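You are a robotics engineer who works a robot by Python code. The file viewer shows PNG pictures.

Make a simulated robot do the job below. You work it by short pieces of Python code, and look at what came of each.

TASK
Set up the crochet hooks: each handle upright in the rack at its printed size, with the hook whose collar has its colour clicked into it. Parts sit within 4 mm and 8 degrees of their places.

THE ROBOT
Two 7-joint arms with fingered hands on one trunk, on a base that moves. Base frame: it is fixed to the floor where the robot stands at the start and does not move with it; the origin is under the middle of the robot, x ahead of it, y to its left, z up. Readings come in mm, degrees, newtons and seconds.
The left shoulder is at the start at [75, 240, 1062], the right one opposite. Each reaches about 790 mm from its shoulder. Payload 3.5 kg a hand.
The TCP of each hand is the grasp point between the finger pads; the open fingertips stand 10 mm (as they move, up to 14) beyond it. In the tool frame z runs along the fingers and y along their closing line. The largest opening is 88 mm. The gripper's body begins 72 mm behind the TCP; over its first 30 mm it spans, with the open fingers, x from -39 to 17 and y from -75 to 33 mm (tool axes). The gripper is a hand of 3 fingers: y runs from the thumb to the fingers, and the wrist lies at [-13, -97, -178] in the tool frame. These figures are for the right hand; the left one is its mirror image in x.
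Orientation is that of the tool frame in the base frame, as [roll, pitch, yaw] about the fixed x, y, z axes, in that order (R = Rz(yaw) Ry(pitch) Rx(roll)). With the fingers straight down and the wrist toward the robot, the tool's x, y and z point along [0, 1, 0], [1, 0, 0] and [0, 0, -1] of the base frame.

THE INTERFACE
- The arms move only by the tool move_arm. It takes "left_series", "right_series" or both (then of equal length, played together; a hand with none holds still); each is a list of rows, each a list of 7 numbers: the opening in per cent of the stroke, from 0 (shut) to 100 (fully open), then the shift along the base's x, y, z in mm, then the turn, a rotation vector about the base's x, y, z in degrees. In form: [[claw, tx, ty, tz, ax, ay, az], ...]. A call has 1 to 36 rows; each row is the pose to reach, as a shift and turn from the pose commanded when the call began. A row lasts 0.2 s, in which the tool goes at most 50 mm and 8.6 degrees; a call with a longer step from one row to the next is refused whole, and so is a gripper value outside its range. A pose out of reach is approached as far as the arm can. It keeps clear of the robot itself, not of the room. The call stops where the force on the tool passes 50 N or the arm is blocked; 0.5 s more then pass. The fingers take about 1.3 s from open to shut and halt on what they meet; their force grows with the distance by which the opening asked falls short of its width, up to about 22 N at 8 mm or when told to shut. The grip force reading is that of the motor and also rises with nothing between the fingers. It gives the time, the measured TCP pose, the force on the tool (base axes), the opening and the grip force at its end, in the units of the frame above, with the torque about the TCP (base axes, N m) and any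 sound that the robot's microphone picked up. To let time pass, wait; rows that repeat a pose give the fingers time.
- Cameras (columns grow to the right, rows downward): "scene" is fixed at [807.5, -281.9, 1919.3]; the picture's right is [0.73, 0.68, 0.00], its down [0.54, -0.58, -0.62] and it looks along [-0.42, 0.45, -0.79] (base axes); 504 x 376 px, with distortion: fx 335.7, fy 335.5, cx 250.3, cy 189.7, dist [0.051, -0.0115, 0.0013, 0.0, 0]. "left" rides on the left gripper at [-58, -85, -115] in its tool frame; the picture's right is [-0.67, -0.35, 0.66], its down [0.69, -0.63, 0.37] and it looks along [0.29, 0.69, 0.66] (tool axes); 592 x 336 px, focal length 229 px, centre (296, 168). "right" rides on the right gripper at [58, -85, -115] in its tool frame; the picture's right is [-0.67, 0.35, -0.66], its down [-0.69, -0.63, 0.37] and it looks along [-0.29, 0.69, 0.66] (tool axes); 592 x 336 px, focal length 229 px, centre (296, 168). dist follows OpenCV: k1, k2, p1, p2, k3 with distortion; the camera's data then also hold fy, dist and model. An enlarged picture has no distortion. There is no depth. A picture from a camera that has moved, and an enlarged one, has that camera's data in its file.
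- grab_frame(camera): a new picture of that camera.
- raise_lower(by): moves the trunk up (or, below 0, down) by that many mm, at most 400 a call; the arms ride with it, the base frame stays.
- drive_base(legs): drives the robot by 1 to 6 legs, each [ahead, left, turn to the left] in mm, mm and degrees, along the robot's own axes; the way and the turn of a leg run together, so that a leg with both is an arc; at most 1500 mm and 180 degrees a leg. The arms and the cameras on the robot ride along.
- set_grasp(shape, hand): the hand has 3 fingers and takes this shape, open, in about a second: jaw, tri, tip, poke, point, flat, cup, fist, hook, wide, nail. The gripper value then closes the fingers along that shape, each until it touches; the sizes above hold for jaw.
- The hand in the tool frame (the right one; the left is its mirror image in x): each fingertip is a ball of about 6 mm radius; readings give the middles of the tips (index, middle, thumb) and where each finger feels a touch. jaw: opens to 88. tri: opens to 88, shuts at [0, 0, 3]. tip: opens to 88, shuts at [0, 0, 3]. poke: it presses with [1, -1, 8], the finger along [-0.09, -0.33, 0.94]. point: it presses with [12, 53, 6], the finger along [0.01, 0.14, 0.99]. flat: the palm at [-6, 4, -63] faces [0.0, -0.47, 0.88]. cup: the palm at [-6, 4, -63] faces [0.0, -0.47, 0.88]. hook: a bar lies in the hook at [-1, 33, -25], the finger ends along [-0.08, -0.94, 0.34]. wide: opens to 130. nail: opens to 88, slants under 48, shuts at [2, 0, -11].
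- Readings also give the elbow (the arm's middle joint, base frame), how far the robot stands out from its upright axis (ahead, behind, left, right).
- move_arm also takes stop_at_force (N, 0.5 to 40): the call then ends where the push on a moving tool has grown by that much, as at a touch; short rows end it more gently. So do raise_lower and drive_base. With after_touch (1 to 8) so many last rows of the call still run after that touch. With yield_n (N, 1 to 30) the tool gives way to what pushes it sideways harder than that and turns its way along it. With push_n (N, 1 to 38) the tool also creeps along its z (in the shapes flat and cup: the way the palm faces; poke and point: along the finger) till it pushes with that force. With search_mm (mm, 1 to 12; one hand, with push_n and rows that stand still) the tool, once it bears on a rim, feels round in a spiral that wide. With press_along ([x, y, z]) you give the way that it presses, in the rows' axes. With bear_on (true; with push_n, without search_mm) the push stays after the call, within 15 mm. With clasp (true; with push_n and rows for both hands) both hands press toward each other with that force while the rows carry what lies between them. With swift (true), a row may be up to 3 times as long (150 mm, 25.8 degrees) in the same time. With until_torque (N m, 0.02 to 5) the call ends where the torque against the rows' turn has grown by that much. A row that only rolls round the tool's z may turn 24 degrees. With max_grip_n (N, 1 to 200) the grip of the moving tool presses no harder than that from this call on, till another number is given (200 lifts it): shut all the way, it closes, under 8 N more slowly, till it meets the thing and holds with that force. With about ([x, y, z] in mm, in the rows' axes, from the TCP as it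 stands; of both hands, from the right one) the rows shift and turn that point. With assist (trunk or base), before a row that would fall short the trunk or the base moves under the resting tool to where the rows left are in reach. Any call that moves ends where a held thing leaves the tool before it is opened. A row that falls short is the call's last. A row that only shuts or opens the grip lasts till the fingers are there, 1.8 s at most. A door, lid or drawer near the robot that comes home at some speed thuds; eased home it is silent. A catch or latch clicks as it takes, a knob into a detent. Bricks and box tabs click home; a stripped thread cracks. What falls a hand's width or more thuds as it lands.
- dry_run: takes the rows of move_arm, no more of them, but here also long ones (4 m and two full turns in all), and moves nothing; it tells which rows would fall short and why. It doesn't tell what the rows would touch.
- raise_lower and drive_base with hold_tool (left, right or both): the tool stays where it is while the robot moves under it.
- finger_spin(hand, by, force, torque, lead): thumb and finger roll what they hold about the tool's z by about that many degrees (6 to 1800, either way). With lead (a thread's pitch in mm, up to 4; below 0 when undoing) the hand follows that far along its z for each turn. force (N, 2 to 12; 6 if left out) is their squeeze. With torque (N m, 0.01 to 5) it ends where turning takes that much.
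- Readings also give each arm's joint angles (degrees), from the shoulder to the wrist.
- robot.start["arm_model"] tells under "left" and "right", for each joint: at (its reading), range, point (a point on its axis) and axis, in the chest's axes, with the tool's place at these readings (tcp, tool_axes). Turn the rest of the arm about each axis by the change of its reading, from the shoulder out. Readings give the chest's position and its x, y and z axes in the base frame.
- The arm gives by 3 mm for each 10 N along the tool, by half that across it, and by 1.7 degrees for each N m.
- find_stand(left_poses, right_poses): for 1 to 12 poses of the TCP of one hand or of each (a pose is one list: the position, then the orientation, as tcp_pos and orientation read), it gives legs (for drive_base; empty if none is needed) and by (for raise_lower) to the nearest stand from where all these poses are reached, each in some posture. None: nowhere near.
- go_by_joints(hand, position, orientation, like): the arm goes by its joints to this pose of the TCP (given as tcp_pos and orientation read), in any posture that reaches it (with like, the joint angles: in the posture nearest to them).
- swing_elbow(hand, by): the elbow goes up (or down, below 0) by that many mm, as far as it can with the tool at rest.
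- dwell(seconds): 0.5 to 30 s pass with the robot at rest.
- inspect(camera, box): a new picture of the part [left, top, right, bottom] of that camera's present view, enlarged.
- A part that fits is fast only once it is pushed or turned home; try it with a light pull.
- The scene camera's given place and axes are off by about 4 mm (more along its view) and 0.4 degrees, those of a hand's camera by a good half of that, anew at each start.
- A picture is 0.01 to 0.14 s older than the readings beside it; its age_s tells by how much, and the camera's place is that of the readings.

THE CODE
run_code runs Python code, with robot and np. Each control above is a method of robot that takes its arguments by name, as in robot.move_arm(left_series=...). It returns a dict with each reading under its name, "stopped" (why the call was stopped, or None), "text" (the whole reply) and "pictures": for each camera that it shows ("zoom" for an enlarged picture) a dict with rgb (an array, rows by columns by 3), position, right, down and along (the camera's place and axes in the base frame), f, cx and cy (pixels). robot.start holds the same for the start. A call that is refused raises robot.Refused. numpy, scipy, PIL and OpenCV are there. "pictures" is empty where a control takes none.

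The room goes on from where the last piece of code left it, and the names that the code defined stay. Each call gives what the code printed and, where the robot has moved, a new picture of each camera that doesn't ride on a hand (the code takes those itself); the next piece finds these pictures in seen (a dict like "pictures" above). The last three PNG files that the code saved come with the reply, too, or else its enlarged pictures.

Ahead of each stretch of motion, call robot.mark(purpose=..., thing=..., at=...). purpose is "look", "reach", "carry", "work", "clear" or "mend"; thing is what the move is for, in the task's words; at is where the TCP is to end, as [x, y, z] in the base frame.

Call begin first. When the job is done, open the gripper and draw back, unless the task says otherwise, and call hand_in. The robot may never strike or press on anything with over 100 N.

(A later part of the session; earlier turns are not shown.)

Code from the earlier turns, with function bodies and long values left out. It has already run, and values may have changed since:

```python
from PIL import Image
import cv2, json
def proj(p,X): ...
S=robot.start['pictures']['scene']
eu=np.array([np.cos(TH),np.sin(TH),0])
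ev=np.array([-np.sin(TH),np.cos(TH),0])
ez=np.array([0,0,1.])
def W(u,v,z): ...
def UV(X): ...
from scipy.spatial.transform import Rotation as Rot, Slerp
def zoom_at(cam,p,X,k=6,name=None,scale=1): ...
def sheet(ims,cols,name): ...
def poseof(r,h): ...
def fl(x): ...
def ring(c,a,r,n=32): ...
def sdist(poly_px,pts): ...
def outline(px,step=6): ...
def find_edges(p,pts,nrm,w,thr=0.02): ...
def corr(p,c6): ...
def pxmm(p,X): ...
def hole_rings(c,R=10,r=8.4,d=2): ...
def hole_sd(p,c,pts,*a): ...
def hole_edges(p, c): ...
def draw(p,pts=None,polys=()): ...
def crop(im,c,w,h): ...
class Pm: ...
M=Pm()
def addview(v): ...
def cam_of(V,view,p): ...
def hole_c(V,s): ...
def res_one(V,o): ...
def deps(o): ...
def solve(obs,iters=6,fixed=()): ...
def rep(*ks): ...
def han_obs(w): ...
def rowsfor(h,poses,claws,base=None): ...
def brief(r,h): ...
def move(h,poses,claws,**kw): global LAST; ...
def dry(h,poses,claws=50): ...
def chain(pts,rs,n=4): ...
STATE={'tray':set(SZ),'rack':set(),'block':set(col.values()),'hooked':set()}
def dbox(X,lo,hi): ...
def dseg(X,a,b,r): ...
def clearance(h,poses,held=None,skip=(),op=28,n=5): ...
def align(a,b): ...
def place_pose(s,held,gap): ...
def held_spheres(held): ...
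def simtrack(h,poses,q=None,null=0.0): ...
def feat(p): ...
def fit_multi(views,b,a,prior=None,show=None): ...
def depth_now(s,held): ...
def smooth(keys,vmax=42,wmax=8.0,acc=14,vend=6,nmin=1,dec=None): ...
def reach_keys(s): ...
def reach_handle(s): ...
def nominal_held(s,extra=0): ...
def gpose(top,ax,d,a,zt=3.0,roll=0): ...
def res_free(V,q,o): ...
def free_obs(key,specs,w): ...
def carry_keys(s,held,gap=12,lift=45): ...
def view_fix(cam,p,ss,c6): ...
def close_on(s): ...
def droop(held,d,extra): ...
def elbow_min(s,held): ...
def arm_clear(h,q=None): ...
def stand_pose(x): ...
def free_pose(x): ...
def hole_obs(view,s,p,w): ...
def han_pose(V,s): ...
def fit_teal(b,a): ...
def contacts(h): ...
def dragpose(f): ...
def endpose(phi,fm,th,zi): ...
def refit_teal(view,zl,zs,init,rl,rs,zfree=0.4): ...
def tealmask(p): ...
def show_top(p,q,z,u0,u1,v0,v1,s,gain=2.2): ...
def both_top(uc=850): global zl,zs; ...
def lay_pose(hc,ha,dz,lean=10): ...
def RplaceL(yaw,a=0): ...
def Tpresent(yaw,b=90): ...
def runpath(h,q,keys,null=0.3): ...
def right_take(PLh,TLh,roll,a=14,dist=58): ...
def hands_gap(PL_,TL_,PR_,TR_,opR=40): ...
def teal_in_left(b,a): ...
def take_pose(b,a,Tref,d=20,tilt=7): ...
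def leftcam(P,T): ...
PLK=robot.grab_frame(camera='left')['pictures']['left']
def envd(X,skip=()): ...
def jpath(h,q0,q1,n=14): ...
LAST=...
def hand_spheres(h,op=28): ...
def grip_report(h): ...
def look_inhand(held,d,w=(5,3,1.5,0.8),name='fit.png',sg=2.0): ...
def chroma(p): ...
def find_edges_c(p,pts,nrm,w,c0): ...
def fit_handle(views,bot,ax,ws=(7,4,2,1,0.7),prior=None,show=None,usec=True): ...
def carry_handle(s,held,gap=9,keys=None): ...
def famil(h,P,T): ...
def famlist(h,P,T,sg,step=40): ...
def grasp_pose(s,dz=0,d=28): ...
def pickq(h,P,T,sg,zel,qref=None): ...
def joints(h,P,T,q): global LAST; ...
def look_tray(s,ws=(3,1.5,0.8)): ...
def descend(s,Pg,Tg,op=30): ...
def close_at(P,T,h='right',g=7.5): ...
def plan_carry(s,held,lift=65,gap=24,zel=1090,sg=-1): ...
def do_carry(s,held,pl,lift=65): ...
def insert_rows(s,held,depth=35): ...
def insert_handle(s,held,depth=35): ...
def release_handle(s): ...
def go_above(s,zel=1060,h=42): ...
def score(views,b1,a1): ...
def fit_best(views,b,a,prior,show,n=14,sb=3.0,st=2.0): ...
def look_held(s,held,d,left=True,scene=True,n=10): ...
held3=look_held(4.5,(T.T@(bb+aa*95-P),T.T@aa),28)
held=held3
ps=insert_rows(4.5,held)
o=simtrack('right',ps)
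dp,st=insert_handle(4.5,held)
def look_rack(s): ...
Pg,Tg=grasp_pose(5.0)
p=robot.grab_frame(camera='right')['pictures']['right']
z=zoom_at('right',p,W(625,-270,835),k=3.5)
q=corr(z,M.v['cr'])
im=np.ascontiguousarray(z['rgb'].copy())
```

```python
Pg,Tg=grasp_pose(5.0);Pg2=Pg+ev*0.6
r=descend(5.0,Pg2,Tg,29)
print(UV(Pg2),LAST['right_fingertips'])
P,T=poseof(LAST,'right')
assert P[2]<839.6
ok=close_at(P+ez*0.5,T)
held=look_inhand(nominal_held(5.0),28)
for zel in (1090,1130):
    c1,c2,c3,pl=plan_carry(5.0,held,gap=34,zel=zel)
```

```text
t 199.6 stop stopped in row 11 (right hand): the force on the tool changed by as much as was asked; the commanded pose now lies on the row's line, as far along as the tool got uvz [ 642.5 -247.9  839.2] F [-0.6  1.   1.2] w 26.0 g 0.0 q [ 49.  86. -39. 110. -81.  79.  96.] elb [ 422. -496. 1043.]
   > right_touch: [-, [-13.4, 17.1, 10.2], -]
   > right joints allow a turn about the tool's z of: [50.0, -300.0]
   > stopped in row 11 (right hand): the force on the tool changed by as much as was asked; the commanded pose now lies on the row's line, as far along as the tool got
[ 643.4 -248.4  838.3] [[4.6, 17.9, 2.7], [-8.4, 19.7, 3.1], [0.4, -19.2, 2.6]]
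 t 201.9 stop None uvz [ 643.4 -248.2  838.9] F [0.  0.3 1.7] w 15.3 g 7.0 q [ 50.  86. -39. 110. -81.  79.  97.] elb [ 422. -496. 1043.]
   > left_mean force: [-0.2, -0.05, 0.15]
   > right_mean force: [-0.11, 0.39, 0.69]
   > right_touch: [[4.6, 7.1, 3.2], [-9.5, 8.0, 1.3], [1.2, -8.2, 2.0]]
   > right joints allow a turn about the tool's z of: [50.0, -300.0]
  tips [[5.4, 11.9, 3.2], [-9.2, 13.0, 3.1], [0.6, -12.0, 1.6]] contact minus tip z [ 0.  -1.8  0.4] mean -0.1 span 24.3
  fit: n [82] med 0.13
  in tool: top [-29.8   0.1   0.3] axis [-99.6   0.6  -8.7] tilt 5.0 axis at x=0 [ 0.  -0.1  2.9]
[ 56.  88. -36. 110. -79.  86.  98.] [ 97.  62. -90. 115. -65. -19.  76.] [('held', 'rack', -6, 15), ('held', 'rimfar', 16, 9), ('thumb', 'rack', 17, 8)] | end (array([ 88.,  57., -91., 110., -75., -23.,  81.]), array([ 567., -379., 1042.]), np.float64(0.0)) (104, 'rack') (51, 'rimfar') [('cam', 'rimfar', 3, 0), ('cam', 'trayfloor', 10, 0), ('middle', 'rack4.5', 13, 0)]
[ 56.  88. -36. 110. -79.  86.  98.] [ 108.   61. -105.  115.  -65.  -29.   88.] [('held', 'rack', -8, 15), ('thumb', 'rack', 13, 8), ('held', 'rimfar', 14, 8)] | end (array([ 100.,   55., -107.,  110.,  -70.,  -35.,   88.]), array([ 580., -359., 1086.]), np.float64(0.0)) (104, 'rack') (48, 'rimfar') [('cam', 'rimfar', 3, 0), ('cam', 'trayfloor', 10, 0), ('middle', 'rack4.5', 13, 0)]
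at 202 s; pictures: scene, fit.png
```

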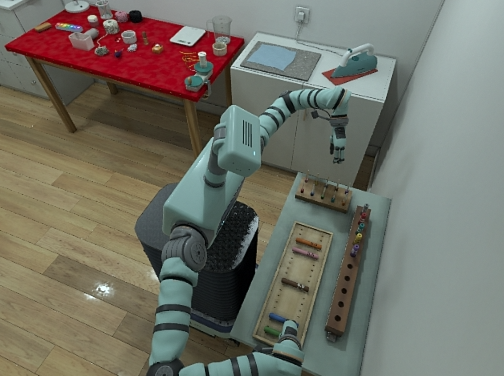

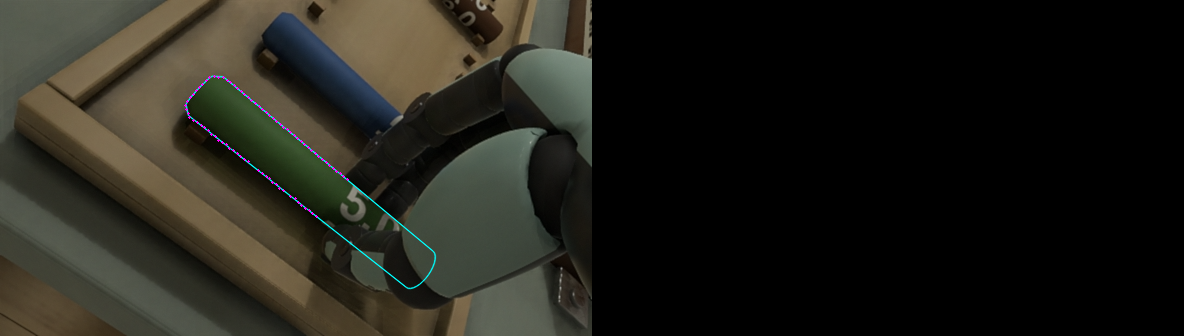

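```python
def plan_carry2(s,held,f=0.35,zmid=945,gap=30,zel=1090,sg=-1,verbose=True,du=-15):
    P,T=poseof(LAST,'right');STATE['tray'].discard(s)
    Pp,Tp=place_pose(s,held,gap);q1=pickq('right',Pp,Tp,sg,zel)
    Tm=Slerp([0,1],Rot.from_matrix([T,Tp]))(f*0.6).as_matrix();Pm=P+(Pp-P)*f+eu*du;Pm[2]=zmid
    P1=P+ez*42;ps=smooth([(P,T),(P+ez*20,T),(P1,T),(Pm,Tm)],acc=8,dec=16,vend=14)
    o=simtrack('right',ps);qL=o[-1][0];jp=jpath('right',qL,q1,25)
    cl=clearance('right',ps[3:]+jp[1:],held_spheres(held),n=3,op=16)
    o2=simtrack('right',[place_pose(s,held,g) for g in np.linspace(gap,-35,6)],q=q1)
    ac=min(arm_clear('right',qL+(q1-qL)*t)[0] for t in np.linspace(0,1,6));ac2=arm_clear('right',o2[-1][0])[0]
    cl2=clearance('right',[place_pose(s,held,-35)],n=2,op=30)
    if verbose: print(len(ps),qL,q1.round(0),cl,'| end',o2[-1],ac,ac2,cl2,'\n    foot',[UV(p+t@(held[0]-held[1]*95)).round(0).astype(int).tolist() for p,t in jp[::4]])
    return cl[0][2],min(ac[0],ac2[0]),cl2[0][2],(ps,Pp,Tp,q1)
for f,zm,zel in ((0.35,945,1090),(0.5,950,1090),(0.5,950,1060)):
    c1,c2,c3,pl=plan_carry2(5.0,held,f,zm,30,zel)
# all by rows, for comparison
P,T=poseof(LAST,'right');Pp,Tp=place_pose(5.0,held,14);sl=Slerp([0,1],Rot.from_matrix([T,Tp]))
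keys=[(P,T),(P+ez*42,T)]
for f,zz,du in((0.35,945,-15),(0.8,968,-14)):
    X=P+(Pp-P)*f+eu*du;X[2]=zz;keys.append((X,sl(f).as_matrix()))
keys.append((Pp,Tp));ps=smooth(keys,acc=8,dec=8)
for o in simtrack('right',ps)[::2]: print(o)
```

```text
7 [ 64.  78. -34. 119. -88.  74. 112.] [ 97.  62. -91. 115. -65. -20.  77.] [('held', 'rack', 22, 21), ('held', 'rack4.5', 29, 27), ('index', 'rack4.5', 37, 27)] | end (array([ 89.,  57., -92., 110., -75., -24.,  81.]), array([ 568., -378., 1046.]), np.float64(0.0)) (101, 'rack') (52, 'rimfar') [('cam', 'rimfar', 3, 0), ('cam', 'trayfloor', 10, 0)] 
    foot [[610, -151, 922], [642, -110, 907], [672, -69, 898], [700, -31, 893], [726, 1, 892], [750, 25, 895], [774, 39, 902]]
8 [ 68.  72. -37. 120. -96.  68. 115.] [ 98.  62. -92. 115. -65. -20.  78.] [('held', 'rack', 25, 23), ('held', 'rack4.5', 29, 28), ('index', 'rack4.5', 36, 27)] | end (array([ 89.,  57., -93., 110., -75., -24.,  82.]), array([ 569., -377., 1048.]), np.float64(0.0)) (101, 'rack') (48, 'rimfar') [('cam', 'rimfar', 3, 0), ('cam', 'trayfloor', 10, 0)] 
    foot [[637, -111, 917], [659, -73, 908], [680, -37, 901], [701, -5, 898], [723, 19, 896], [748, 35, 897], [774, 39, 902]]
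8 [ 68.  72. -37. 120. -96.  68. 115.] [ 89.  61. -81. 114. -60. -13.  65.] [('held', 'rack4.5', 29, 28), ('held', 'rack', 29, 24), ('index', 'rack4.5', 37, 28)] | end (array([ 76.,  56., -75., 110., -78., -11.,  71.]), array([ 552., -389.,  996.]), np.float64(0.0)) (101, 'rack') (54, 'rimfar') [('cam', 'rimfar', 3, 0), ('cam', 'trayfloor', 10, 0)] 
    foot [[637, -111, 917], [656, -76, 908], [676, -42, 903], [698, -10, 900], [721, 15, 900], [746, 32, 900], [774, 39, 902]]
(array([ 51.,  85., -39., 110., -81.,  80.,  97.]), array([ 423., -495., 1046.]), np.float64(0.0))
(array([ 55.,  88., -36., 111., -79.,  84.,  98.]), array([ 422., -495., 1064.]), np.float64(0.0))
(array([ 55.,  87., -31., 118., -80.,  74., 102.]), array([ 426., -494., 1065.]), np.float64(0.0))
(array([ 56.,  83., -29., 125., -85.,  62., 106.]), array([ 439., -489., 1051.]), np.float64(0.0))
(array([ 58.,  77., -31., 128., -96.,  52., 109.]), array([ 461., -476., 1029.]), np.float64(0.0))
(array([  59.,   69.,  -35.,  128., -109.,   43.,  110.]), array([ 486., -454., 1000.]), np.float64(0.0))
(array([  60.,   59.,  -39.,  124., -120.,   33.,  106.]), array([ 510., -424.,  965.]), np.float64(0.0))
(array([  60.,   52.,  -45.,  117., -119.,   23.,   96.]), array([ 523., -398.,  943.]), np.float64(0.0))
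(array([  62.,   50.,  -49.,  113., -114.,   15.,   89.]), array([ 532., -386.,  942.]), np.float64(0.0))
at 202 s; pictures: none, as the robot has not moved
```

```python
def do_carry2(s,held,pl):
    ps,Pp,Tp,q1=pl
    d=dry('right',ps,0);assert d.startswith('every row is in reach'),d
    robot.mark(purpose='carry',thing=f'handle {s}',at=fl(place_pose(s,held,-35)[0]))
    r=move('right',ps,0)
    ok=grip_report('right')
    assert ok and r['right_grip_width']>9.5 and r['right_grasp_force']>5 and r['stopped'] is None
    qL=np.array(r['right_joint angles'])
    for dz in (0,10,20):
        cl=clearance('right',jpath('right',qL,q1,25)[1:],held_spheres(held),n=2,op=16);assert cl[0][2]>=12,cl
        try:
            r=joints('right',Pp+ez*dz,Tp,q1);break
        except robot.Refused as e: print('refused',e)
    else: raise RuntimeError('no way')
    return grip_report('right')
c1,c2,c3,pl=plan_carry2(5.0,held,0.5,950,28,1090)
do_carry2(5.0,held,pl)
held2=look_held(5.0,held,29)
```

```text
8 [ 68.  72. -37. 120. -96.  68. 115.] [ 97.  61. -92. 114. -66. -20.  77.] [('held', 'rack', 24, 23), ('held', 'rack4.5', 29, 28), ('index', 'rack4.5', 35, 27)] | end (array([ 89.,  57., -92., 110., -75., -24.,  81.]), array([ 568., -378., 1046.]), np.float64(0.0)) (99, 'rack') (52, 'rimfar') [('cam', 'rimfar', 3, 0), ('cam', 'trayfloor', 10, 0)] 
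    foot [[637, -111, 917], [659, -73, 907], [680, -37, 901], [701, -6, 897], [723, 19, 895], [748, 34, 896], [774, 39, 900]]
 t 203.8 stop None uvz [ 691.4 -105.7  949.1] F [-0.6  0.3  0.4] w 13.7 g 7.3 q [ 67.  73. -36. 121. -96.  68. 116.] elb [ 493. -456. 1035.]
   > right_touch: [[4.5, 7.0, 3.5], [-9.8, 7.7, 2.6], [0.3, -8.0, 1.5]]
   > right joints allow a turn about the tool's z of: [50.0, -250.0]
  tips [[4.7, 11.2, 3.5], [-9.2, 13.0, 3.1], [0.5, -13.1, 1.7]] contact minus tip z [ 0.  -0.5 -0.2] mean -0.2 span 24.9
 t 205.9 stop None uvz [772.1  36.1 965.2] F [-0.3 -1.2 -0.3] w 12.6 g 7.0 q [ 96.  62. -90. 115. -66. -19.  76.] elb [ 561. -383. 1089.]
   > right_touch: [[4.8, 7.8, 3.8], [-9.0, 7.8, 3.0], [0.9, -8.4, 2.6]]
  tips [[4.7, 11.2, 3.5], [-9.4, 12.3, 3.4], [0.5, -12.3, 2.4]] contact minus tip z [ 0.3 -0.4  0.2] mean 0.1 span 23.9
  view fix [-0.1  0.3  0.4  0.1 -0.1 -0. ] [37, 42]
  pred [ 0.3 -0.9 29.9] [0.  0.4]
  scores [213, 206, 182, 168, 163, 159, 158, 155, 154, 92]
  fit: n [69, 98, 39] med 0.09
  bottom-hole [ 2.9  1.5 25.8] lean [-0.8  0.9] in tool [2.9 1.6 6.2] [-99.5   2.   -9.5]
at 206 s; pictures: scene, fit.png
```

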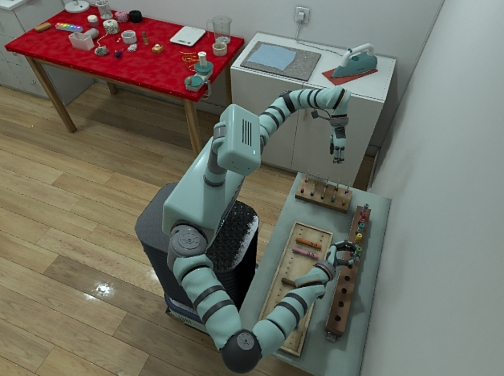

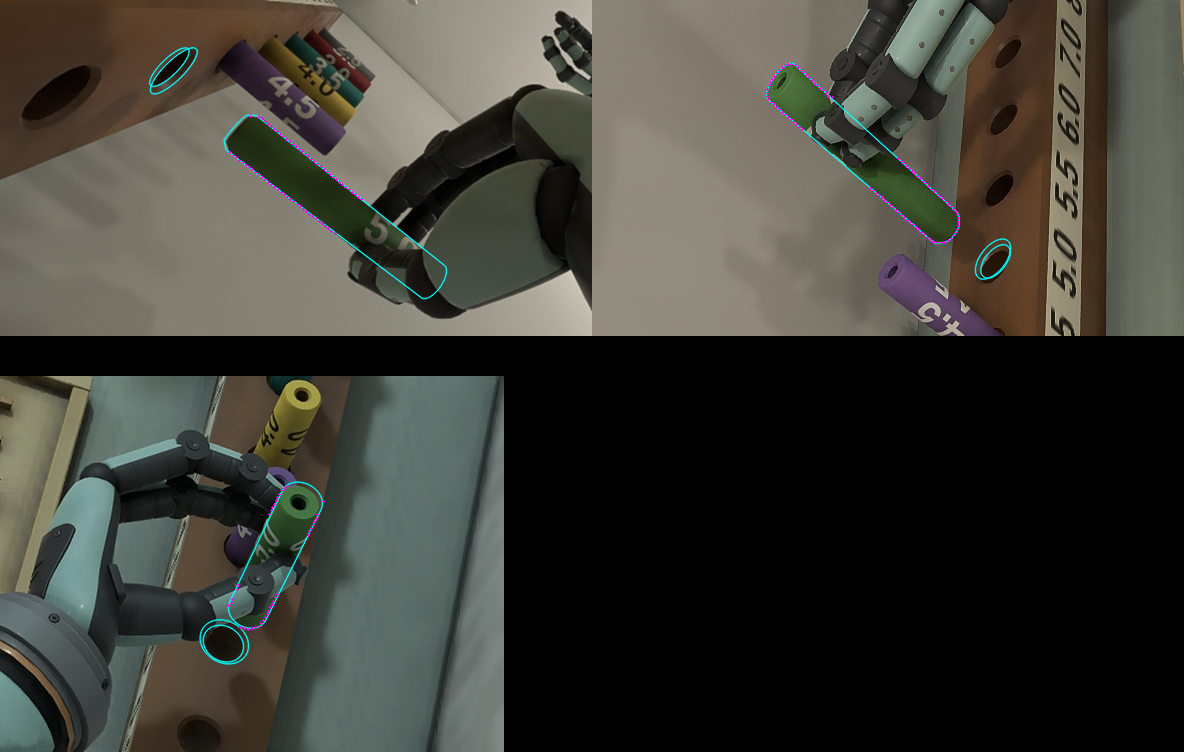

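```python
held=held2
ps=insert_rows(5.0,held);o=simtrack('right',ps);print(o[-1],arm_clear('right',o[-1][0])[0],clearance('right',ps,n=3,op=29))
assert arm_clear('right',o[-1][0])[0][0]>15
dp,st=insert_handle(5.0,held)
if dp[2]<-31: release_handle(5.0)
look_rack(5.0)
```

```text
(array([ 87.,  58., -90., 110., -77., -22.,  83.]), array([ 563., -382., 1044.]), np.float64(0.0)) (55, 'rimfar') [('cam', 'rimfar', 5, 11), ('cam', 'trayfloor', 12, 11), ('middle', 'rack4.5', 18, 10)]
 t 209.5 stop None uvz [770.4  33.6 900.8] F [-0.  -0.1  0. ] w 13.5 g 7.3 q [ 88.  59. -91. 112. -75. -23.  82.] elb [ 565. -384. 1045.]
   > right_touch: [[5.3, 8.2, 4.7], [-9.0, 7.7, 3.4], [1.1, -7.1, 1.4]]
   > right joints allow a turn about the tool's z of: [190.0, -110.0]
  depth [  0.4  -0.1 -38.6]
 t 211.6 stop None uvz [740.8  16.1 932.7] F [ 0.2 -0.4  0.6] w 26.3 g 0.0 q [ 91.  65. -92. 121. -66. -24.  75.] elb [ 547. -404. 1070.]
   > right joints allow a turn about the tool's z of: [180.0, -110.0]
at 212 s; pictures: scene, a.png
```

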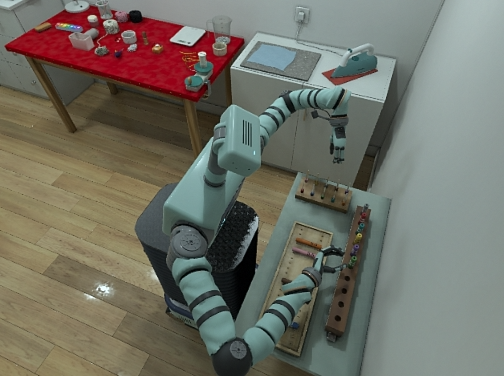

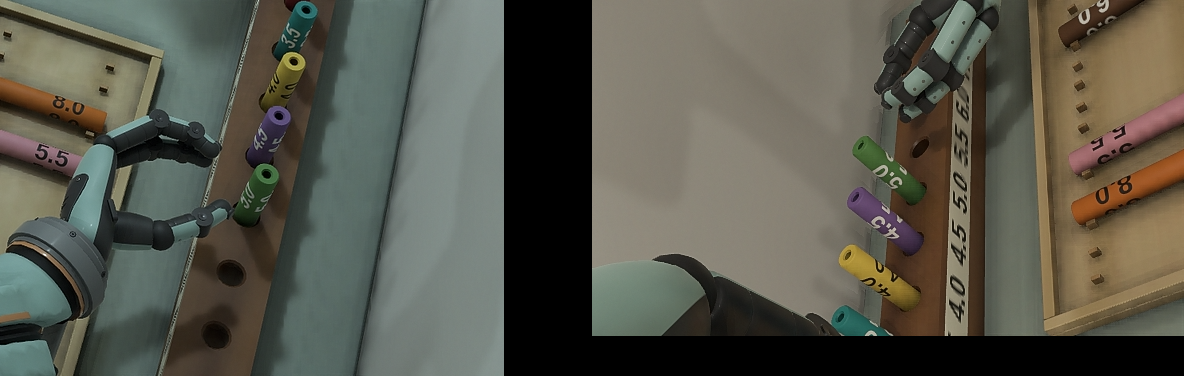

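```python
Pg,Tg=grasp_pose(5.5);print(clearance('right',[(Pg,Tg)],skip=('tray5.5',),n=6,op=26))
r=go_above(5.5,1080)
tt=look_tray(5.5)
```

```text
[('middle', 'trayfloor', 1, 0), ('thumb', 'trayfloor', 1, 0), ('index', 'trayfloor', 1, 0), ('middle', 'tray8.0', 5, 0), ('index', 'tray8.0', 6, 0), ('middle', 'table', 9, 0)]
[ 96.  49. -75. 110. -93.  57. 152.] [('thumb', 'tray5.5', 23, 15), ('thumb', 'rack5.0', 25, 2), ('index', 'tray8.0', 30, 16)] (82, 'tray7.0') [937, 926, 915, 905, 896, 889, 883, 880, 878, 879, 881]
 t 213.5 stop None uvz [639.2  45.4 880.4] F [ 0.4 -0.3  0.2] w 26.4 g 0.0 q [ 96.  50. -74. 112. -94.  58. 153.] elb [ 592. -333. 1075.]
  fit: n [117] med 0.05
  seen top [667.   46.1 838.1] model [667.7  45.5 835.6] grasp pt diff [-0.7  0.5  2. ] axis [57.3  0.7  1. ]
at 214 s; pictures: scene, fit.png
```

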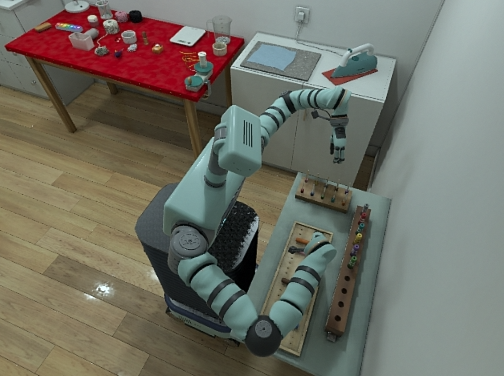

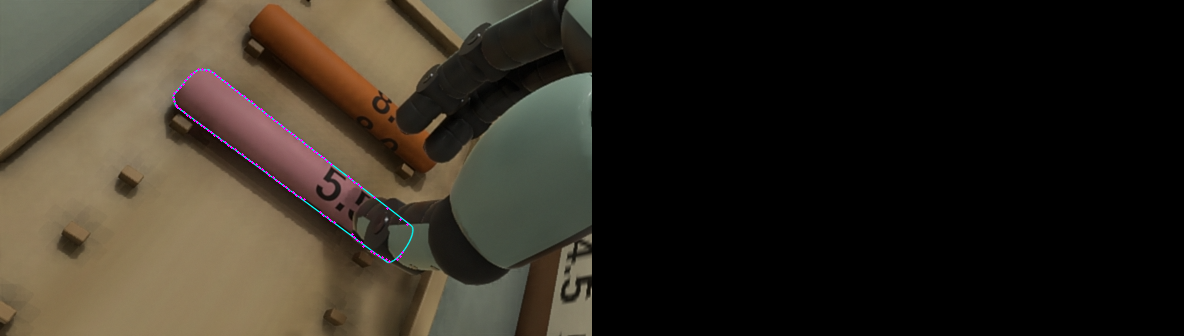

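```python
def pick(s,dv=0):
    Pg,Tg=grasp_pose(s);Pg2=Pg+ev*dv
    r=descend(s,Pg2,Tg,29)
    P,T=poseof(LAST,'right');assert P[2]<840.0
    ok=close_at(P+ez*0.5,T);assert ok
    h0=nominal_held(s);h1=look_inhand(h0,28);return h0,h1
h0,held=pick(5.5,0.8)
for f,zm,zel in ((0.1,915,1090),(0.3,935,1090),(0.3,935,1130)):
    c1,c2,c3,pl=plan_carry2(5.5,held,f,zm,28,zel)
```

```text
t 216.9 stop stopped in row 11 (right hand): the force on the tool changed by as much as was asked; the commanded pose now lies on the row's line, as far along as the tool got uvz [640.2  48.1 839.6] F [0.7 0.6 2.7] w 23.4 g 0.0 q [ 92.  48. -77. 110. -98.  55. 152.] elb [ 594. -332. 1048.]
   > right_touch: [-, [-12.4, 17.3, 10.1], [0.8, -21.6, 10.5]]
   > right joints allow a turn about the tool's z of: [10.0, -360.0]
   > stopped in row 11 (right hand): the force on the tool changed by as much as was asked; the commanded pose now lies on the row's line, as far along as the tool got
 t 218.4 stop None uvz [641.6  46.3 838. ] F [-0.5 -0.4  0.3] w 17.9 g 7.6 q [ 92.  48. -77. 110. -98.  55. 152.] elb [ 594. -332. 1048.]
   > left_mean force: [0.0, 0.2, 0.11]
   > right_mean force: [0.42, -0.61, 0.07]
   > right_touch: [[4.9, 9.6, 2.7], [-8.6, 9.0, 1.8], [-0.4, -7.5, 1.5]]
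   > right joints allow a turn about the tool's z of: [10.0, -360.0]
  tips [[5.0, 12.8, 3.6], [-9.4, 13.1, 2.8], [0.3, -11.2, 0.5]] contact minus tip z [-0.9 -1.   1. ] mean 0.0 span 24.1
  fit: n [78] med 0.14
  in tool: top [-27.4   2.4   0.8] axis [-99.8   1.9  -6.4] tilt 3.7 axis at x=0 [0.  1.9 2.5]
4 [ 98.  53. -72. 115. -95.  58. 152.] [ 94.  69. -91. 116. -89. -22. 100.] [('held', 'rack', 10, 19), ('held', 'rack5.0', 13, 18), ('index', 'rack5.0', 16, 19)] | end (array([ 87.,  64., -94., 111., -92., -28.,  99.]), array([ 546., -408., 1055.]), np.float64(0.0)) (96, 'rack') (35, 'tray7.0') [('cam', 'rimfar', 4, 0), ('cam', 'trayfloor', 10, 0)] 
    foot [[571, 37, 905], [604, 37, 888], [639, 35, 877], [675, 31, 872], [711, 23, 874], [745, 10, 883], [774, -8, 900]]
6 [ 98.  57. -70. 116. -98.  55. 147.] [ 94.  69. -92. 116. -89. -22. 100.] [('held', 'rack', 15, 20), ('held', 'rack5.0', 16, 20), ('index', 'rack5.0', 19, 20)] | end (array([ 88.,  64., -94., 111., -91., -28.,  99.]), array([ 546., -408., 1056.]), np.float64(0.0)) (96, 'rack') (41, 'tray7.0') [('cam', 'rimfar', 4, 0), ('cam', 'trayfloor', 10, 0)] 
    foot [[604, 24, 914], [632, 25, 899], [662, 25, 888], [692, 22, 883], [722, 17, 883], [749, 7, 889], [774, -8, 900]]
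6 [ 98.  57. -70. 116. -98.  55. 147.] [ 107.   68. -108.  116.  -81.  -32.  102.] [('held', 'rack', 12, 21), ('held', 'rack5.0', 14, 20), ('index', 'rack5.0', 18, 21)] | end (array([  99.,   63., -109.,  111.,  -82.,  -39.,  100.]), array([ 560., -389., 1093.]), np.float64(0.0)) (96, 'rack') (39, 'tray7.0') [('cam', 'rimfar', 4, 0), ('cam', 'trayfloor', 10, 0)] 
    foot [[604, 24, 914], [630, 27, 897], [658, 29, 885], [687, 28, 879], [718, 22, 879], [747, 11, 886], [774, -8, 900]]
at 218 s; pictures: scene, fit.png
```

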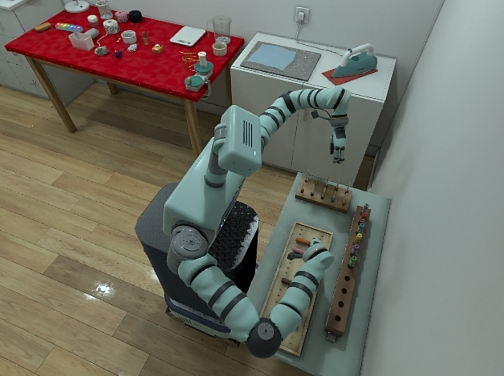

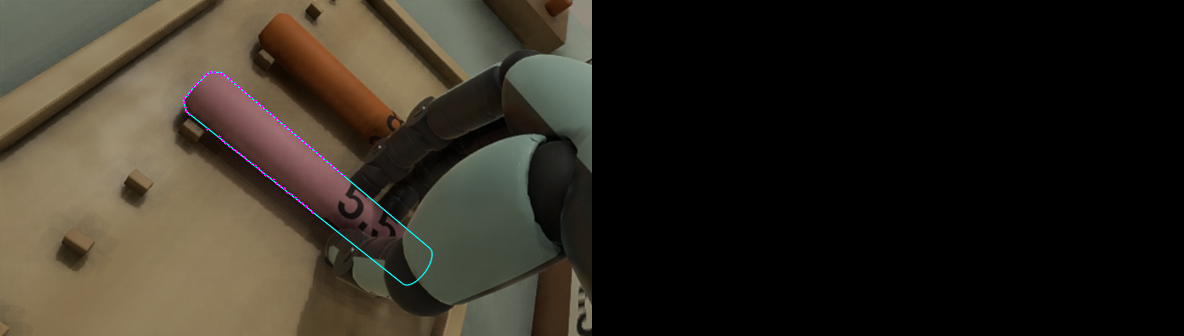

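```python
def plan_carry2(s,held,f=0.35,zmid=945,gap=30,zel=1090,sg=-1,verbose=True,du=-15,dv=0):
    P,T=poseof(LAST,'right');STATE['tray'].discard(s)
    Pp,Tp=place_pose(s,held,gap);q1=pickq('right',Pp,Tp,sg,zel)
    Tm=Slerp([0,1],Rot.from_matrix([T,Tp]))(f*0.6).as_matrix();Pm=P+(Pp-P)*f+eu*du+ev*dv;Pm[2]=zmid
    P1=P+ez*42;ps=smooth([(P,T),(P+ez*20,T),(P1,T),(Pm,Tm)],acc=8,dec=16,vend=14)
    o=simtrack('right',ps);qL=o[-1][0];jp=jpath('right',qL,q1,25)
    cl=clearance('right',ps[3:]+jp[1:],held_spheres(held),n=3,op=16)
    o2=simtrack('right',[place_pose(s,held,g) for g in np.linspace(gap,-35,6)],q=q1)
    ac=min(arm_clear('right',qL+(q1-qL)*t)[0] for t in np.linspace(0,1,6));ac2=arm_clear('right',o2[-1][0])[0]
    cl2=clearance('right',[place_pose(s,held,-35)],n=2,op=30)
    if verbose: print(len(ps),qL,q1.round(0),cl,'| end',o2[-1],ac,ac2,cl2,'\n    foot',[UV(p+t@(held[0]-held[1]*95)).round(0).astype(int).tolist() for p,t in jp[::4]])
    return cl[0][2],min(ac[0],ac2[0]),cl2[0][2],(ps,Pp,Tp,q1)
c1,c2,c3,pl=plan_carry2(5.5,held,0.4,955,29,1090,dv=-28)
assert c1>=19 and c2>=20
do_carry2(5.5,held,pl)
held2=look_held(5.5,held,28)
```

```text
7 [ 97.  64. -67. 119. -95.  54. 139.] [ 95.  69. -92. 116. -88. -22. 100.] [('held', 'rack', 21, 21), ('held', 'rack5.0', 22, 22), ('index', 'rack5.0', 27, 20)] | end (array([ 88.,  64., -95., 111., -91., -28.,  99.]), array([ 547., -407., 1057.]), np.float64(0.0)) (97, 'rack') (36, 'tray7.0') [('cam', 'rimfar', 4, 0), ('cam', 'trayfloor', 10, 0)] 
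    foot [[615, -9, 930], [644, -2, 915], [673, 3, 903], [701, 6, 896], [728, 5, 893], [753, 1, 895], [774, -8, 901]]
 t 220.4 stop None uvz [678.8  -4.4 955.4] F [-0.1 -0.5 -1. ] w 17.9 g 7.7 q [ 96.  64. -66. 120. -95.  55. 139.] elb [ 553. -395. 1103.]
   > right_touch: [[4.7, 9.0, 2.6], [-10.8, 9.0, 2.2], [0.1, -7.0, 0.9]]
   > right joints allow a turn about the tool's z of: [20.0, -360.0]
  tips [[5.0, 12.8, 3.6], [-9.5, 13.8, 2.1], [0.3, -11.2, 0.5]] contact minus tip z [-1.   0.1  0.4] mean -0.1 span 24.4
refused it found no way there; nothing moved
refused it found no way there; nothing moved
refused it found no way there; nothing moved
Traceback (most recent call last):
  File "code144", line 15, in <module>
    do_carry2(5.5,held,pl)
    ~~~~~~~~~^^^^^^^^^^^^^
  File "code140", line 14, in do_carry2
    else: raise RuntimeError('no way')
          ^^^^^^^^^^^^^^^^^^^^^^^^^^^^
RuntimeError: no way
at 220 s; pictures: scene
```

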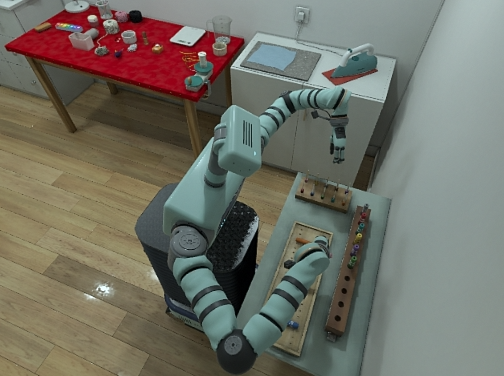

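```python
s=5.5
P,T=poseof(LAST,'right');qL=np.array(LAST['right_joint angles']);Pp,Tp=place_pose(s,held,16)
for zel in (1000,1030,1060,1120):
  for sg in (-1,1):
    q1=pickq('right',Pp,Tp,sg,zel);jp=jpath('right',qL,q1,25)
    print(zel,q1.round(0),clearance('right',jp[1:],held_spheres(held),n=2,op=16))
sl=Slerp([0,1],Rot.from_matrix([T,Tp]))
X=P+(Pp-P)*0.6-ev*3;X[2]=968
ps=smooth([(P,T),(X,sl(0.65).as_matrix()),(Pp,Tp)],acc=10,dec=8)
print(clearance('right',ps,held_spheres(held),n=3,op=16))
for o in simtrack('right',ps+insert_rows(s,held)[3::3])[::2]: print(o,arm_clear('right',o[0])[0])
print(dry('right',ps+[place_pose(s,held,-35)],0))
```

```text
1000 [  69.   64.  -61.  115. -162.   -4.  154.] [('held', 'rack', 17, 23), ('held', 'rack5.0', 25, 15)]
1000 [ 69.  64. -60. 115.   8.   4. -20.] [('held', 'rack', 17, 23), ('held', 'rack5.0', 19, 21)]
1030 [  76.   66.  -70.  115. -111.   -9.  109.] [('held', 'rack', 15, 19), ('index', 'rack5.0', 23, 16)]
1030 [ 76.  67. -71. 115.  65.   9. -76.] [('held', 'rack5.0', 15, 21), ('held', 'rack', 17, 23)]
1060 [ 83.  68. -79. 115. -98. -15. 101.] [('held', 'rack', 14, 18), ('index', 'rack5.0', 22, 17)]
1060 [ 85.  68. -82. 115.  76.  16. -88.] [('held', 'rack5.0', 15, 21), ('held', 'rack', 17, 23)]
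1120 [ 104.   67. -107.  115.  -81.  -33.  101.] [('held', 'rack', 10, 18), ('held', 'rack5.0', 17, 17)]
1120 [ 104.   67. -106.  115.   82.   32.  -95.] [('held', 'rack', 17, 23), ('held', 'rack5.0', 18, 22)]
[('held', 'rack', 14, 12), ('cam', 'rack', 28, 12), ('index', 'rack5.0', 29, 12)]
(array([ 96.,  64., -66., 119., -96.,  54., 139.]), array([ 555., -395., 1103.]), np.float64(0.0)) (178, 'wall')
(array([  94.,   67.,  -65.,  122., -101.,   47.,  138.]), array([ 546., -405., 1099.]), np.float64(0.0)) (187, 'wall')
(array([  89.,   69.,  -64.,  125., -110.,   37.,  136.]), array([ 535., -419., 1087.]), np.float64(0.0)) (195, 'wall')
(array([  83.,   70.,  -63.,  125., -119.,   25.,  134.]), array([ 526., -430., 1066.]), np.float64(0.0)) (173, 'tray7.0')
(array([  76.,   69.,  -63.,  122., -127.,   12.,  130.]), array([ 520., -433., 1040.]), np.float64(0.0)) (133, 'tray7.0')
(array([  73.,   66.,  -64.,  118., -130.,    0.,  126.]), array([ 520., -431., 1021.]), np.float64(0.0)) (105, 'rack')
(array([  72.,   65.,  -65.,  115., -131.,   -6.,  125.]), array([ 522., -428., 1014.]), np.float64(0.0)) (87, 'rack')
(array([  69.,   63.,  -65.,  113., -132.,   -8.,  123.]), array([ 520., -425.,  996.]), np.float64(0.0)) (66, 'tray7.0')
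every row is in reach
right fingertips at the last pose, as now bent (base frame): [[718.0, 273.0, 898.0], [718.0, 273.0, 912.0], [736.0, 256.0, 902.0]]
at 220 s; pictures: scene
```

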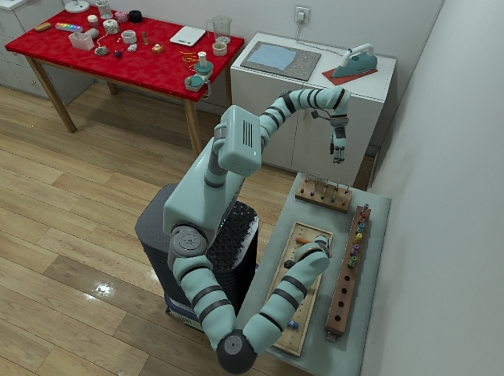

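```python
r=move('right',ps,0);grip_report('right')
held2=look_held(5.5,held,28)
```

```text
t 223.5 stop None uvz [771.8 -11.3 953.4] F [ 0.1 -0.6 -0.4] w 17.9 g 7.1 q [  71.   66.  -64.  116. -130.   -5.  123.] elb [ 518. -432. 1012.]
   > right_touch: [[4.8, 8.9, 2.0], [-10.7, 8.4, 2.6], [0.5, -6.9, 1.3]]
   > right joints allow a turn about the tool's z of: [140.0, -160.0]
  tips [[5.0, 12.8, 3.6], [-9.5, 13.8, 2.1], [0.3, -11.2, 0.5]] contact minus tip z [-1.6  0.5  0.8] mean -0.0 span 24.4
  view fix [ 0.4  0.8  0.1 -0.   0.   0. ] [31, 39]
  pred [-1.3 -0.3 15.8] [-0.1 -0. ]
  scores [224, 223, 223, 223, 172, 169, 132, 90, 82, 78]
  fit: n [85, 97, 24] med 0.08
  bottom-hole [ 2.3  1.1 14.9] lean [-2.3 -1. ] in tool [1.4 1.5 3.7] [-99.4   2.3 -10.5]
at 223 s; pictures: scene, fit.png
```

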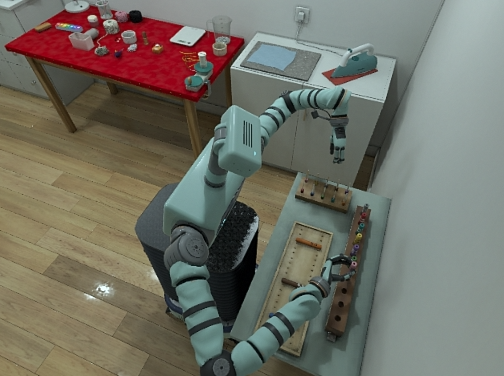

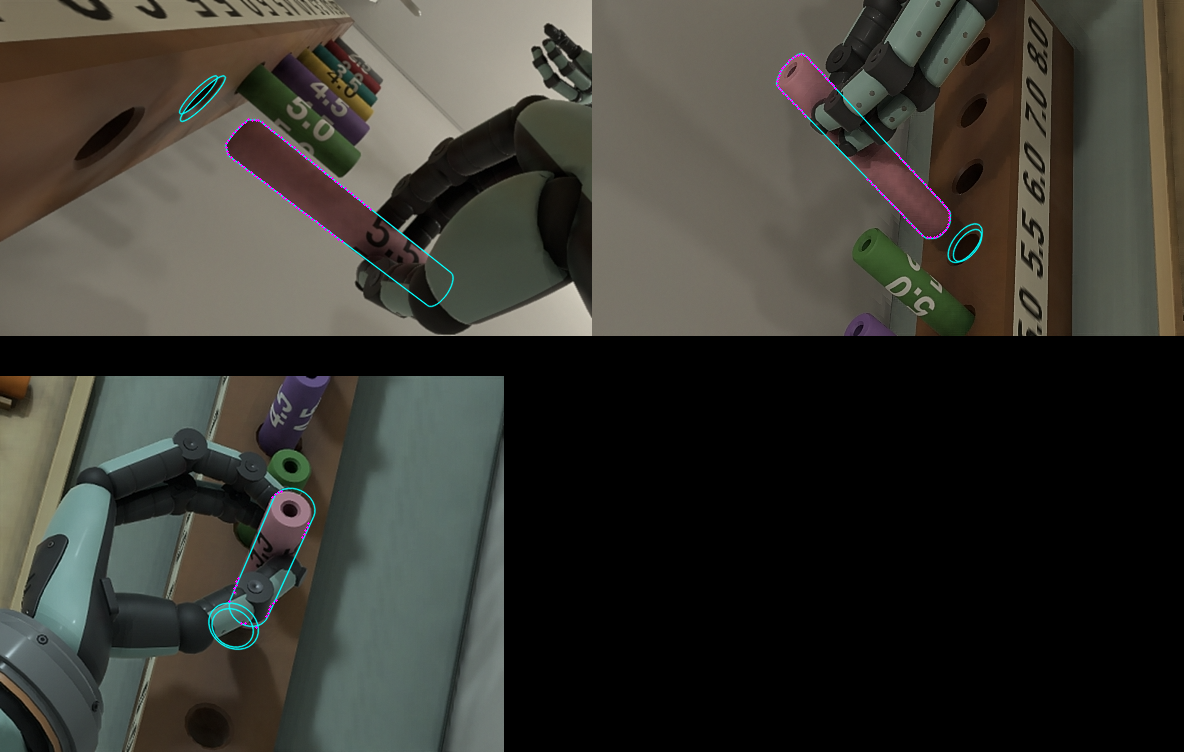

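```python
def finish(s,held):
    ps=insert_rows(s,held);o=simtrack('right',ps);ac=arm_clear('right',o[-1][0])[0];cl=clearance('right',ps,n=3,op=29);print(o[-1],ac,cl)
    assert ac[0]>15 and cl[0][2]>=1
    dp,st=insert_handle(s,held)
    if dp[2]<-31: release_handle(s)
    look_rack(s)
held=held2;finish(5.5,held)
```

```text
(array([  69.,   63.,  -68.,  112., -131.,   -8.,  123.]), array([ 522., -423.,  993.]), np.float64(0.0)) (49, 'tray7.0') [('cam', 'rimfar', 6, 11), ('cam', 'trayfloor', 13, 11), ('middle', 'rack5.0', 16, 9)]
 t 226.4 stop None uvz [771.4 -11.4 903.3] F [ 1.1  0.  -0.3] w 17.9 g 7.4 q [  68.   63.  -67.  112. -129.   -8.  120.] elb [ 516. -425.  991.]
   > right_touch: [[4.8, 9.0, 2.6], [-9.6, 8.9, 1.8], [-0.1, -5.4, 0.6]]
   > right joints allow a turn about the tool's z of: [150.0, -140.0]
  depth [ -0.8  -0.3 -35.4]
 t 228.3 stop None uvz [743.6 -28.2 933.7] F [ 0.3 -0.6  0.6] w 25.2 g 0.0 q [  65.   69.  -61.  122. -127.   -4.  118.] elb [ 497. -446. 1006.]
   > right joints allow a turn about the tool's z of: [140.0, -150.0]
at 228 s; pictures: scene, a.png
```

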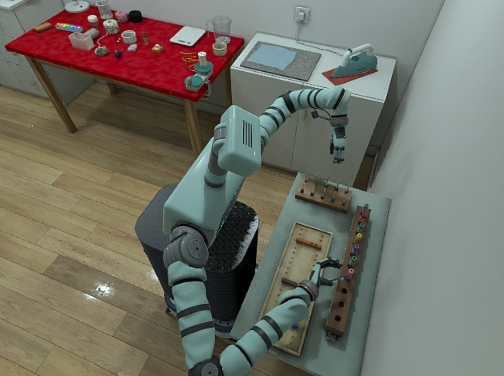

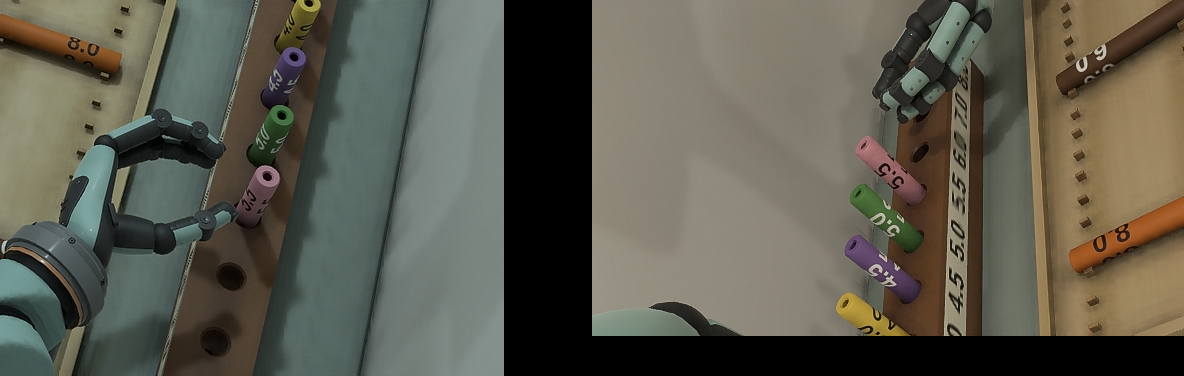

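```python
def reach_rows(s,h=42):
    P,T=poseof(LAST,'right');Pg,Tg=grasp_pose(s);sl=Slerp([0,1],Rot.from_matrix([T,Tg]));Ph=Pg+ez*h
    X=P+(Ph-P)*0.5;X[2]=922
    return smooth([(P,T),(X,sl(0.5).as_matrix()),(Ph,Tg)],acc=14,dec=12,vend=10)
def carry_rows(s,held,P,T,gap=14,dv=0):
    Pp,Tp=place_pose(s,held,gap);sl=Slerp([0,1],Rot.from_matrix([T,Tp]));keys=[(P,T),(P+ez*20,T),(P+ez*40,T)]
    for f,g,zz,du,k in((0.33,0.3,935,-12,0.7),(0.78,0.78,964,-6,0.5)):
        X=P+(Pp-P)*f+eu*du+ev*dv*k;X[2]=zz;keys.append((X,sl(g).as_matrix()))
    keys.append((Pp,Tp));return smooth(keys,acc=8,dec=8)
def preview(s,ps,q=None,dv=0):
    Pg,Tg=grasp_pose(s);o=simtrack('right',ps+[(Pg+ez*20,Tg),(Pg,Tg)],q=q);print('grasp',o[-1],'max err',max(x[2] for x in o),min(arm_clear('right',x[0])[0] for x in o),clearance('right',ps,n=2,op=28) if ps else '')
    top,ax=han_pose(M.v,s);hd=(Tg.T@(top-Pg),Tg.T@ax);STATE['tray'].discard(s)
    pc=carry_rows(s,hd,Pg,Tg,dv=dv);o2=simtrack('right',pc+[place_pose(s,hd,g) for g in (0,-12,-24,-35)],q=o[-1][0])
    print('place',o2[-1],'max err',max(x[2] for x in o2),min(arm_clear('right',x[0])[0] for x in o2),clearance('right',pc[3:],held_spheres(hd),n=3,op=16),'j5 min',min(x[0][4] for x in o2));STATE['tray'].add(s)
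ps=reach_rows(6.0);preview(6.0,ps)
```

```text
grasp (array([ 81.,  68., -70., 117., -88.,  59., 132.]), array([ 529., -427., 1051.]), np.float64(0.0)) max err 0.0 (79, 'tray7.0') [('index', 'rack5.5', 27, 0), ('middle', 'rack5.5', 29, 0)]
place (array([ 43.,  54., -33., 110., -68.,  25.,  29.]), array([ 461., -424.,  899.]), np.float64(0.0)) max err 0.0 (36, 'rimR') [('held', 'rack', 12, 13), ('index', 'rack5.5', 26, 13), ('cam', 'rack', 29, 13)] j5 min -98.0
at 228 s; pictures: none, as the robot has not moved
```

```python
def reach(s,ps):
    d=dry('right',ps,29);assert d.startswith('every row is in reach'),d
    robot.mark(purpose='reach',thing=f'handle {s}',at=fl(grasp_pose(s)[0]))
    return move('right',ps,29)
r=reach(6.0,ps);tt=look_tray(6.0,ws=(2,1.2,0.8))
```

```text
t 231.4 stop None uvz [640.3 -79.  880.9] F [0.1 0.5 0. ] w 25.2 g 0.1 q [ 89.  72. -73. 119. -81.  59. 131.] elb [ 526. -427. 1092.]
   > right joints allow a turn about the tool's z of: [20.0, -320.0]
  fit: n [114] med 0.08
  seen top [668.7 -78.4 834.7] model [669.1 -78.4 835.6] grasp pt diff [-0.5 -0.1 -0.6] axis [57.3  0.9 -0.5]
at 231 s; pictures: scene, fit.png
```

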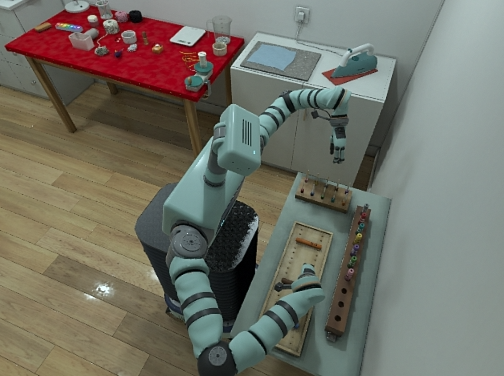

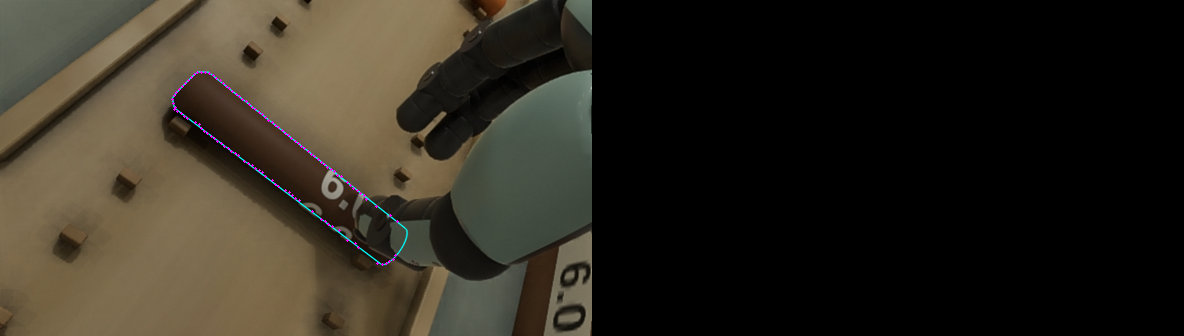

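```python
def carry(s,held,dv=0):
    P,T=poseof(LAST,'right');STATE['tray'].discard(s)
    pc=carry_rows(s,held,P,T,dv=dv);o2=simtrack('right',pc+[place_pose(s,held,g) for g in (0,-12,-24,-35)])
    ac=min(arm_clear('right',x[0])[0] for x in o2);cl=clearance('right',pc[3:],held_spheres(held),n=3,op=16);d=dry('right',pc,0)
    print(len(pc),o2[-1],ac,cl)
    assert ac[0]>=18 and cl[0][2]>=10 and d.startswith('every row is in reach') and max(x[2] for x in o2)<1
    robot.mark(purpose='carry',thing=f'handle {s}',at=fl(place_pose(s,held,-35)[0]))
    r=move('right',pc,0);return grip_report('right')
def good_hold(h1):
    z0=(h1[0]-h1[1]*h1[0][0]/h1[1][0])[2];return 1.0<z0<3.8 and LAST['right_grasp_force']>6 and LAST['right_grip_width']>10.5
h0,held=pick(6.0)
assert good_hold(held)
carry(6.0,held)
held2=look_held(6.0,held,28)
```

```text
t 234.6 stop stopped in row 11 (right hand): the force on the tool changed by as much as was asked; the commanded pose now lies on the row's line, as far along as the tool got uvz [643.  -78.6 837.8] F [-0.9  0.   1.4] w 25.3 g 0.0 q [ 88.  70. -78. 118. -83.  54. 132.] elb [ 530. -422. 1074.]
   > right_touch: [-, [-13.1, 17.1, 10.0], -]
   > right joints allow a turn about the tool's z of: [20.0, -340.0]
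   > stopped in row 11 (right hand): the force on the tool changed by as much as was asked; the commanded pose now lies on the row's line, as far along as the tool got
 t 237.3 stop None uvz [643.  -78.8 839. ] F [ 1.  -0.6  1.5] w 16.1 g 7.5 q [ 88.  70. -78. 118. -83.  54. 132.] elb [ 530. -426. 1073.]
   > left_mean force: [-0.16, -0.21, -0.07]
   > right_mean force: [0.44, -0.52, 0.63]
   > right_touch: [[5.5, 7.8, 2.9], [-8.9, 9.0, 3.2], [0.9, -7.2, 2.0]]
   > right joints allow a turn about the tool's z of: [20.0, -340.0]
  tips [[4.5, 11.9, 2.8], [-9.5, 13.7, 3.4], [-0.7, -12.2, 2.2]] contact minus tip z [ 0.1 -0.2 -0.2] mean -0.1 span 24.7
  fit: n [64] med 0.18
  in tool: top [-27.7   0.9   0.4] axis [-99.6   0.4  -8.7] tilt 5.0 axis at x=0 [0.  0.8 2.9]
17 (array([ 45.,  56., -35., 111., -67.,  24.,  31.]), array([ 465., -430.,  906.]), np.float64(0.0)) (41, 'rimR') [('held', 'rack', 12, 13), ('index', 'rack5.5', 27, 13), ('held', 'rack5.5', 30, 13)]
 t 241.0 stop None uvz [770.7 -57.3 950.8] F [-0.2  0.4 -0.3] w 13.4 g 7.4 q [ 51.  63. -36. 116. -68.  20.  44.] elb [ 476. -444.  949.]
   > right_touch: [[5.0, 9.8, 2.7], [-9.3, 8.7, 2.5], [-0.4, -6.8, 1.0]]
   > right joints allow a turn about the tool's z of: [120.0, -110.0]
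  tips [[4.1, 13.1, 2.6], [-9.5, 13.7, 3.4], [-0.5, -10.9, 1.2]] contact minus tip z [ 0.1 -0.9 -0.2] mean -0.2 span 24.2
  view fix [ 0.1 -0.   0.5  0.1 -0.1  0. ] [31, 37]
  pred [-2.1 -1.  13.4] [ 0.1 -0.1]
  scores [234, 192, 165, 153, 153, 151, 147, 130, 108, 106]
  fit: n [85, 99, 32] med 0.08
  bottom-hole [ 1.4  2.7 12.3] lean [-1.5 -1. ] in tool [1.  2.3 5.7] [-99.3   0.4 -11.9]
at 241 s; pictures: scene, fit.png
```

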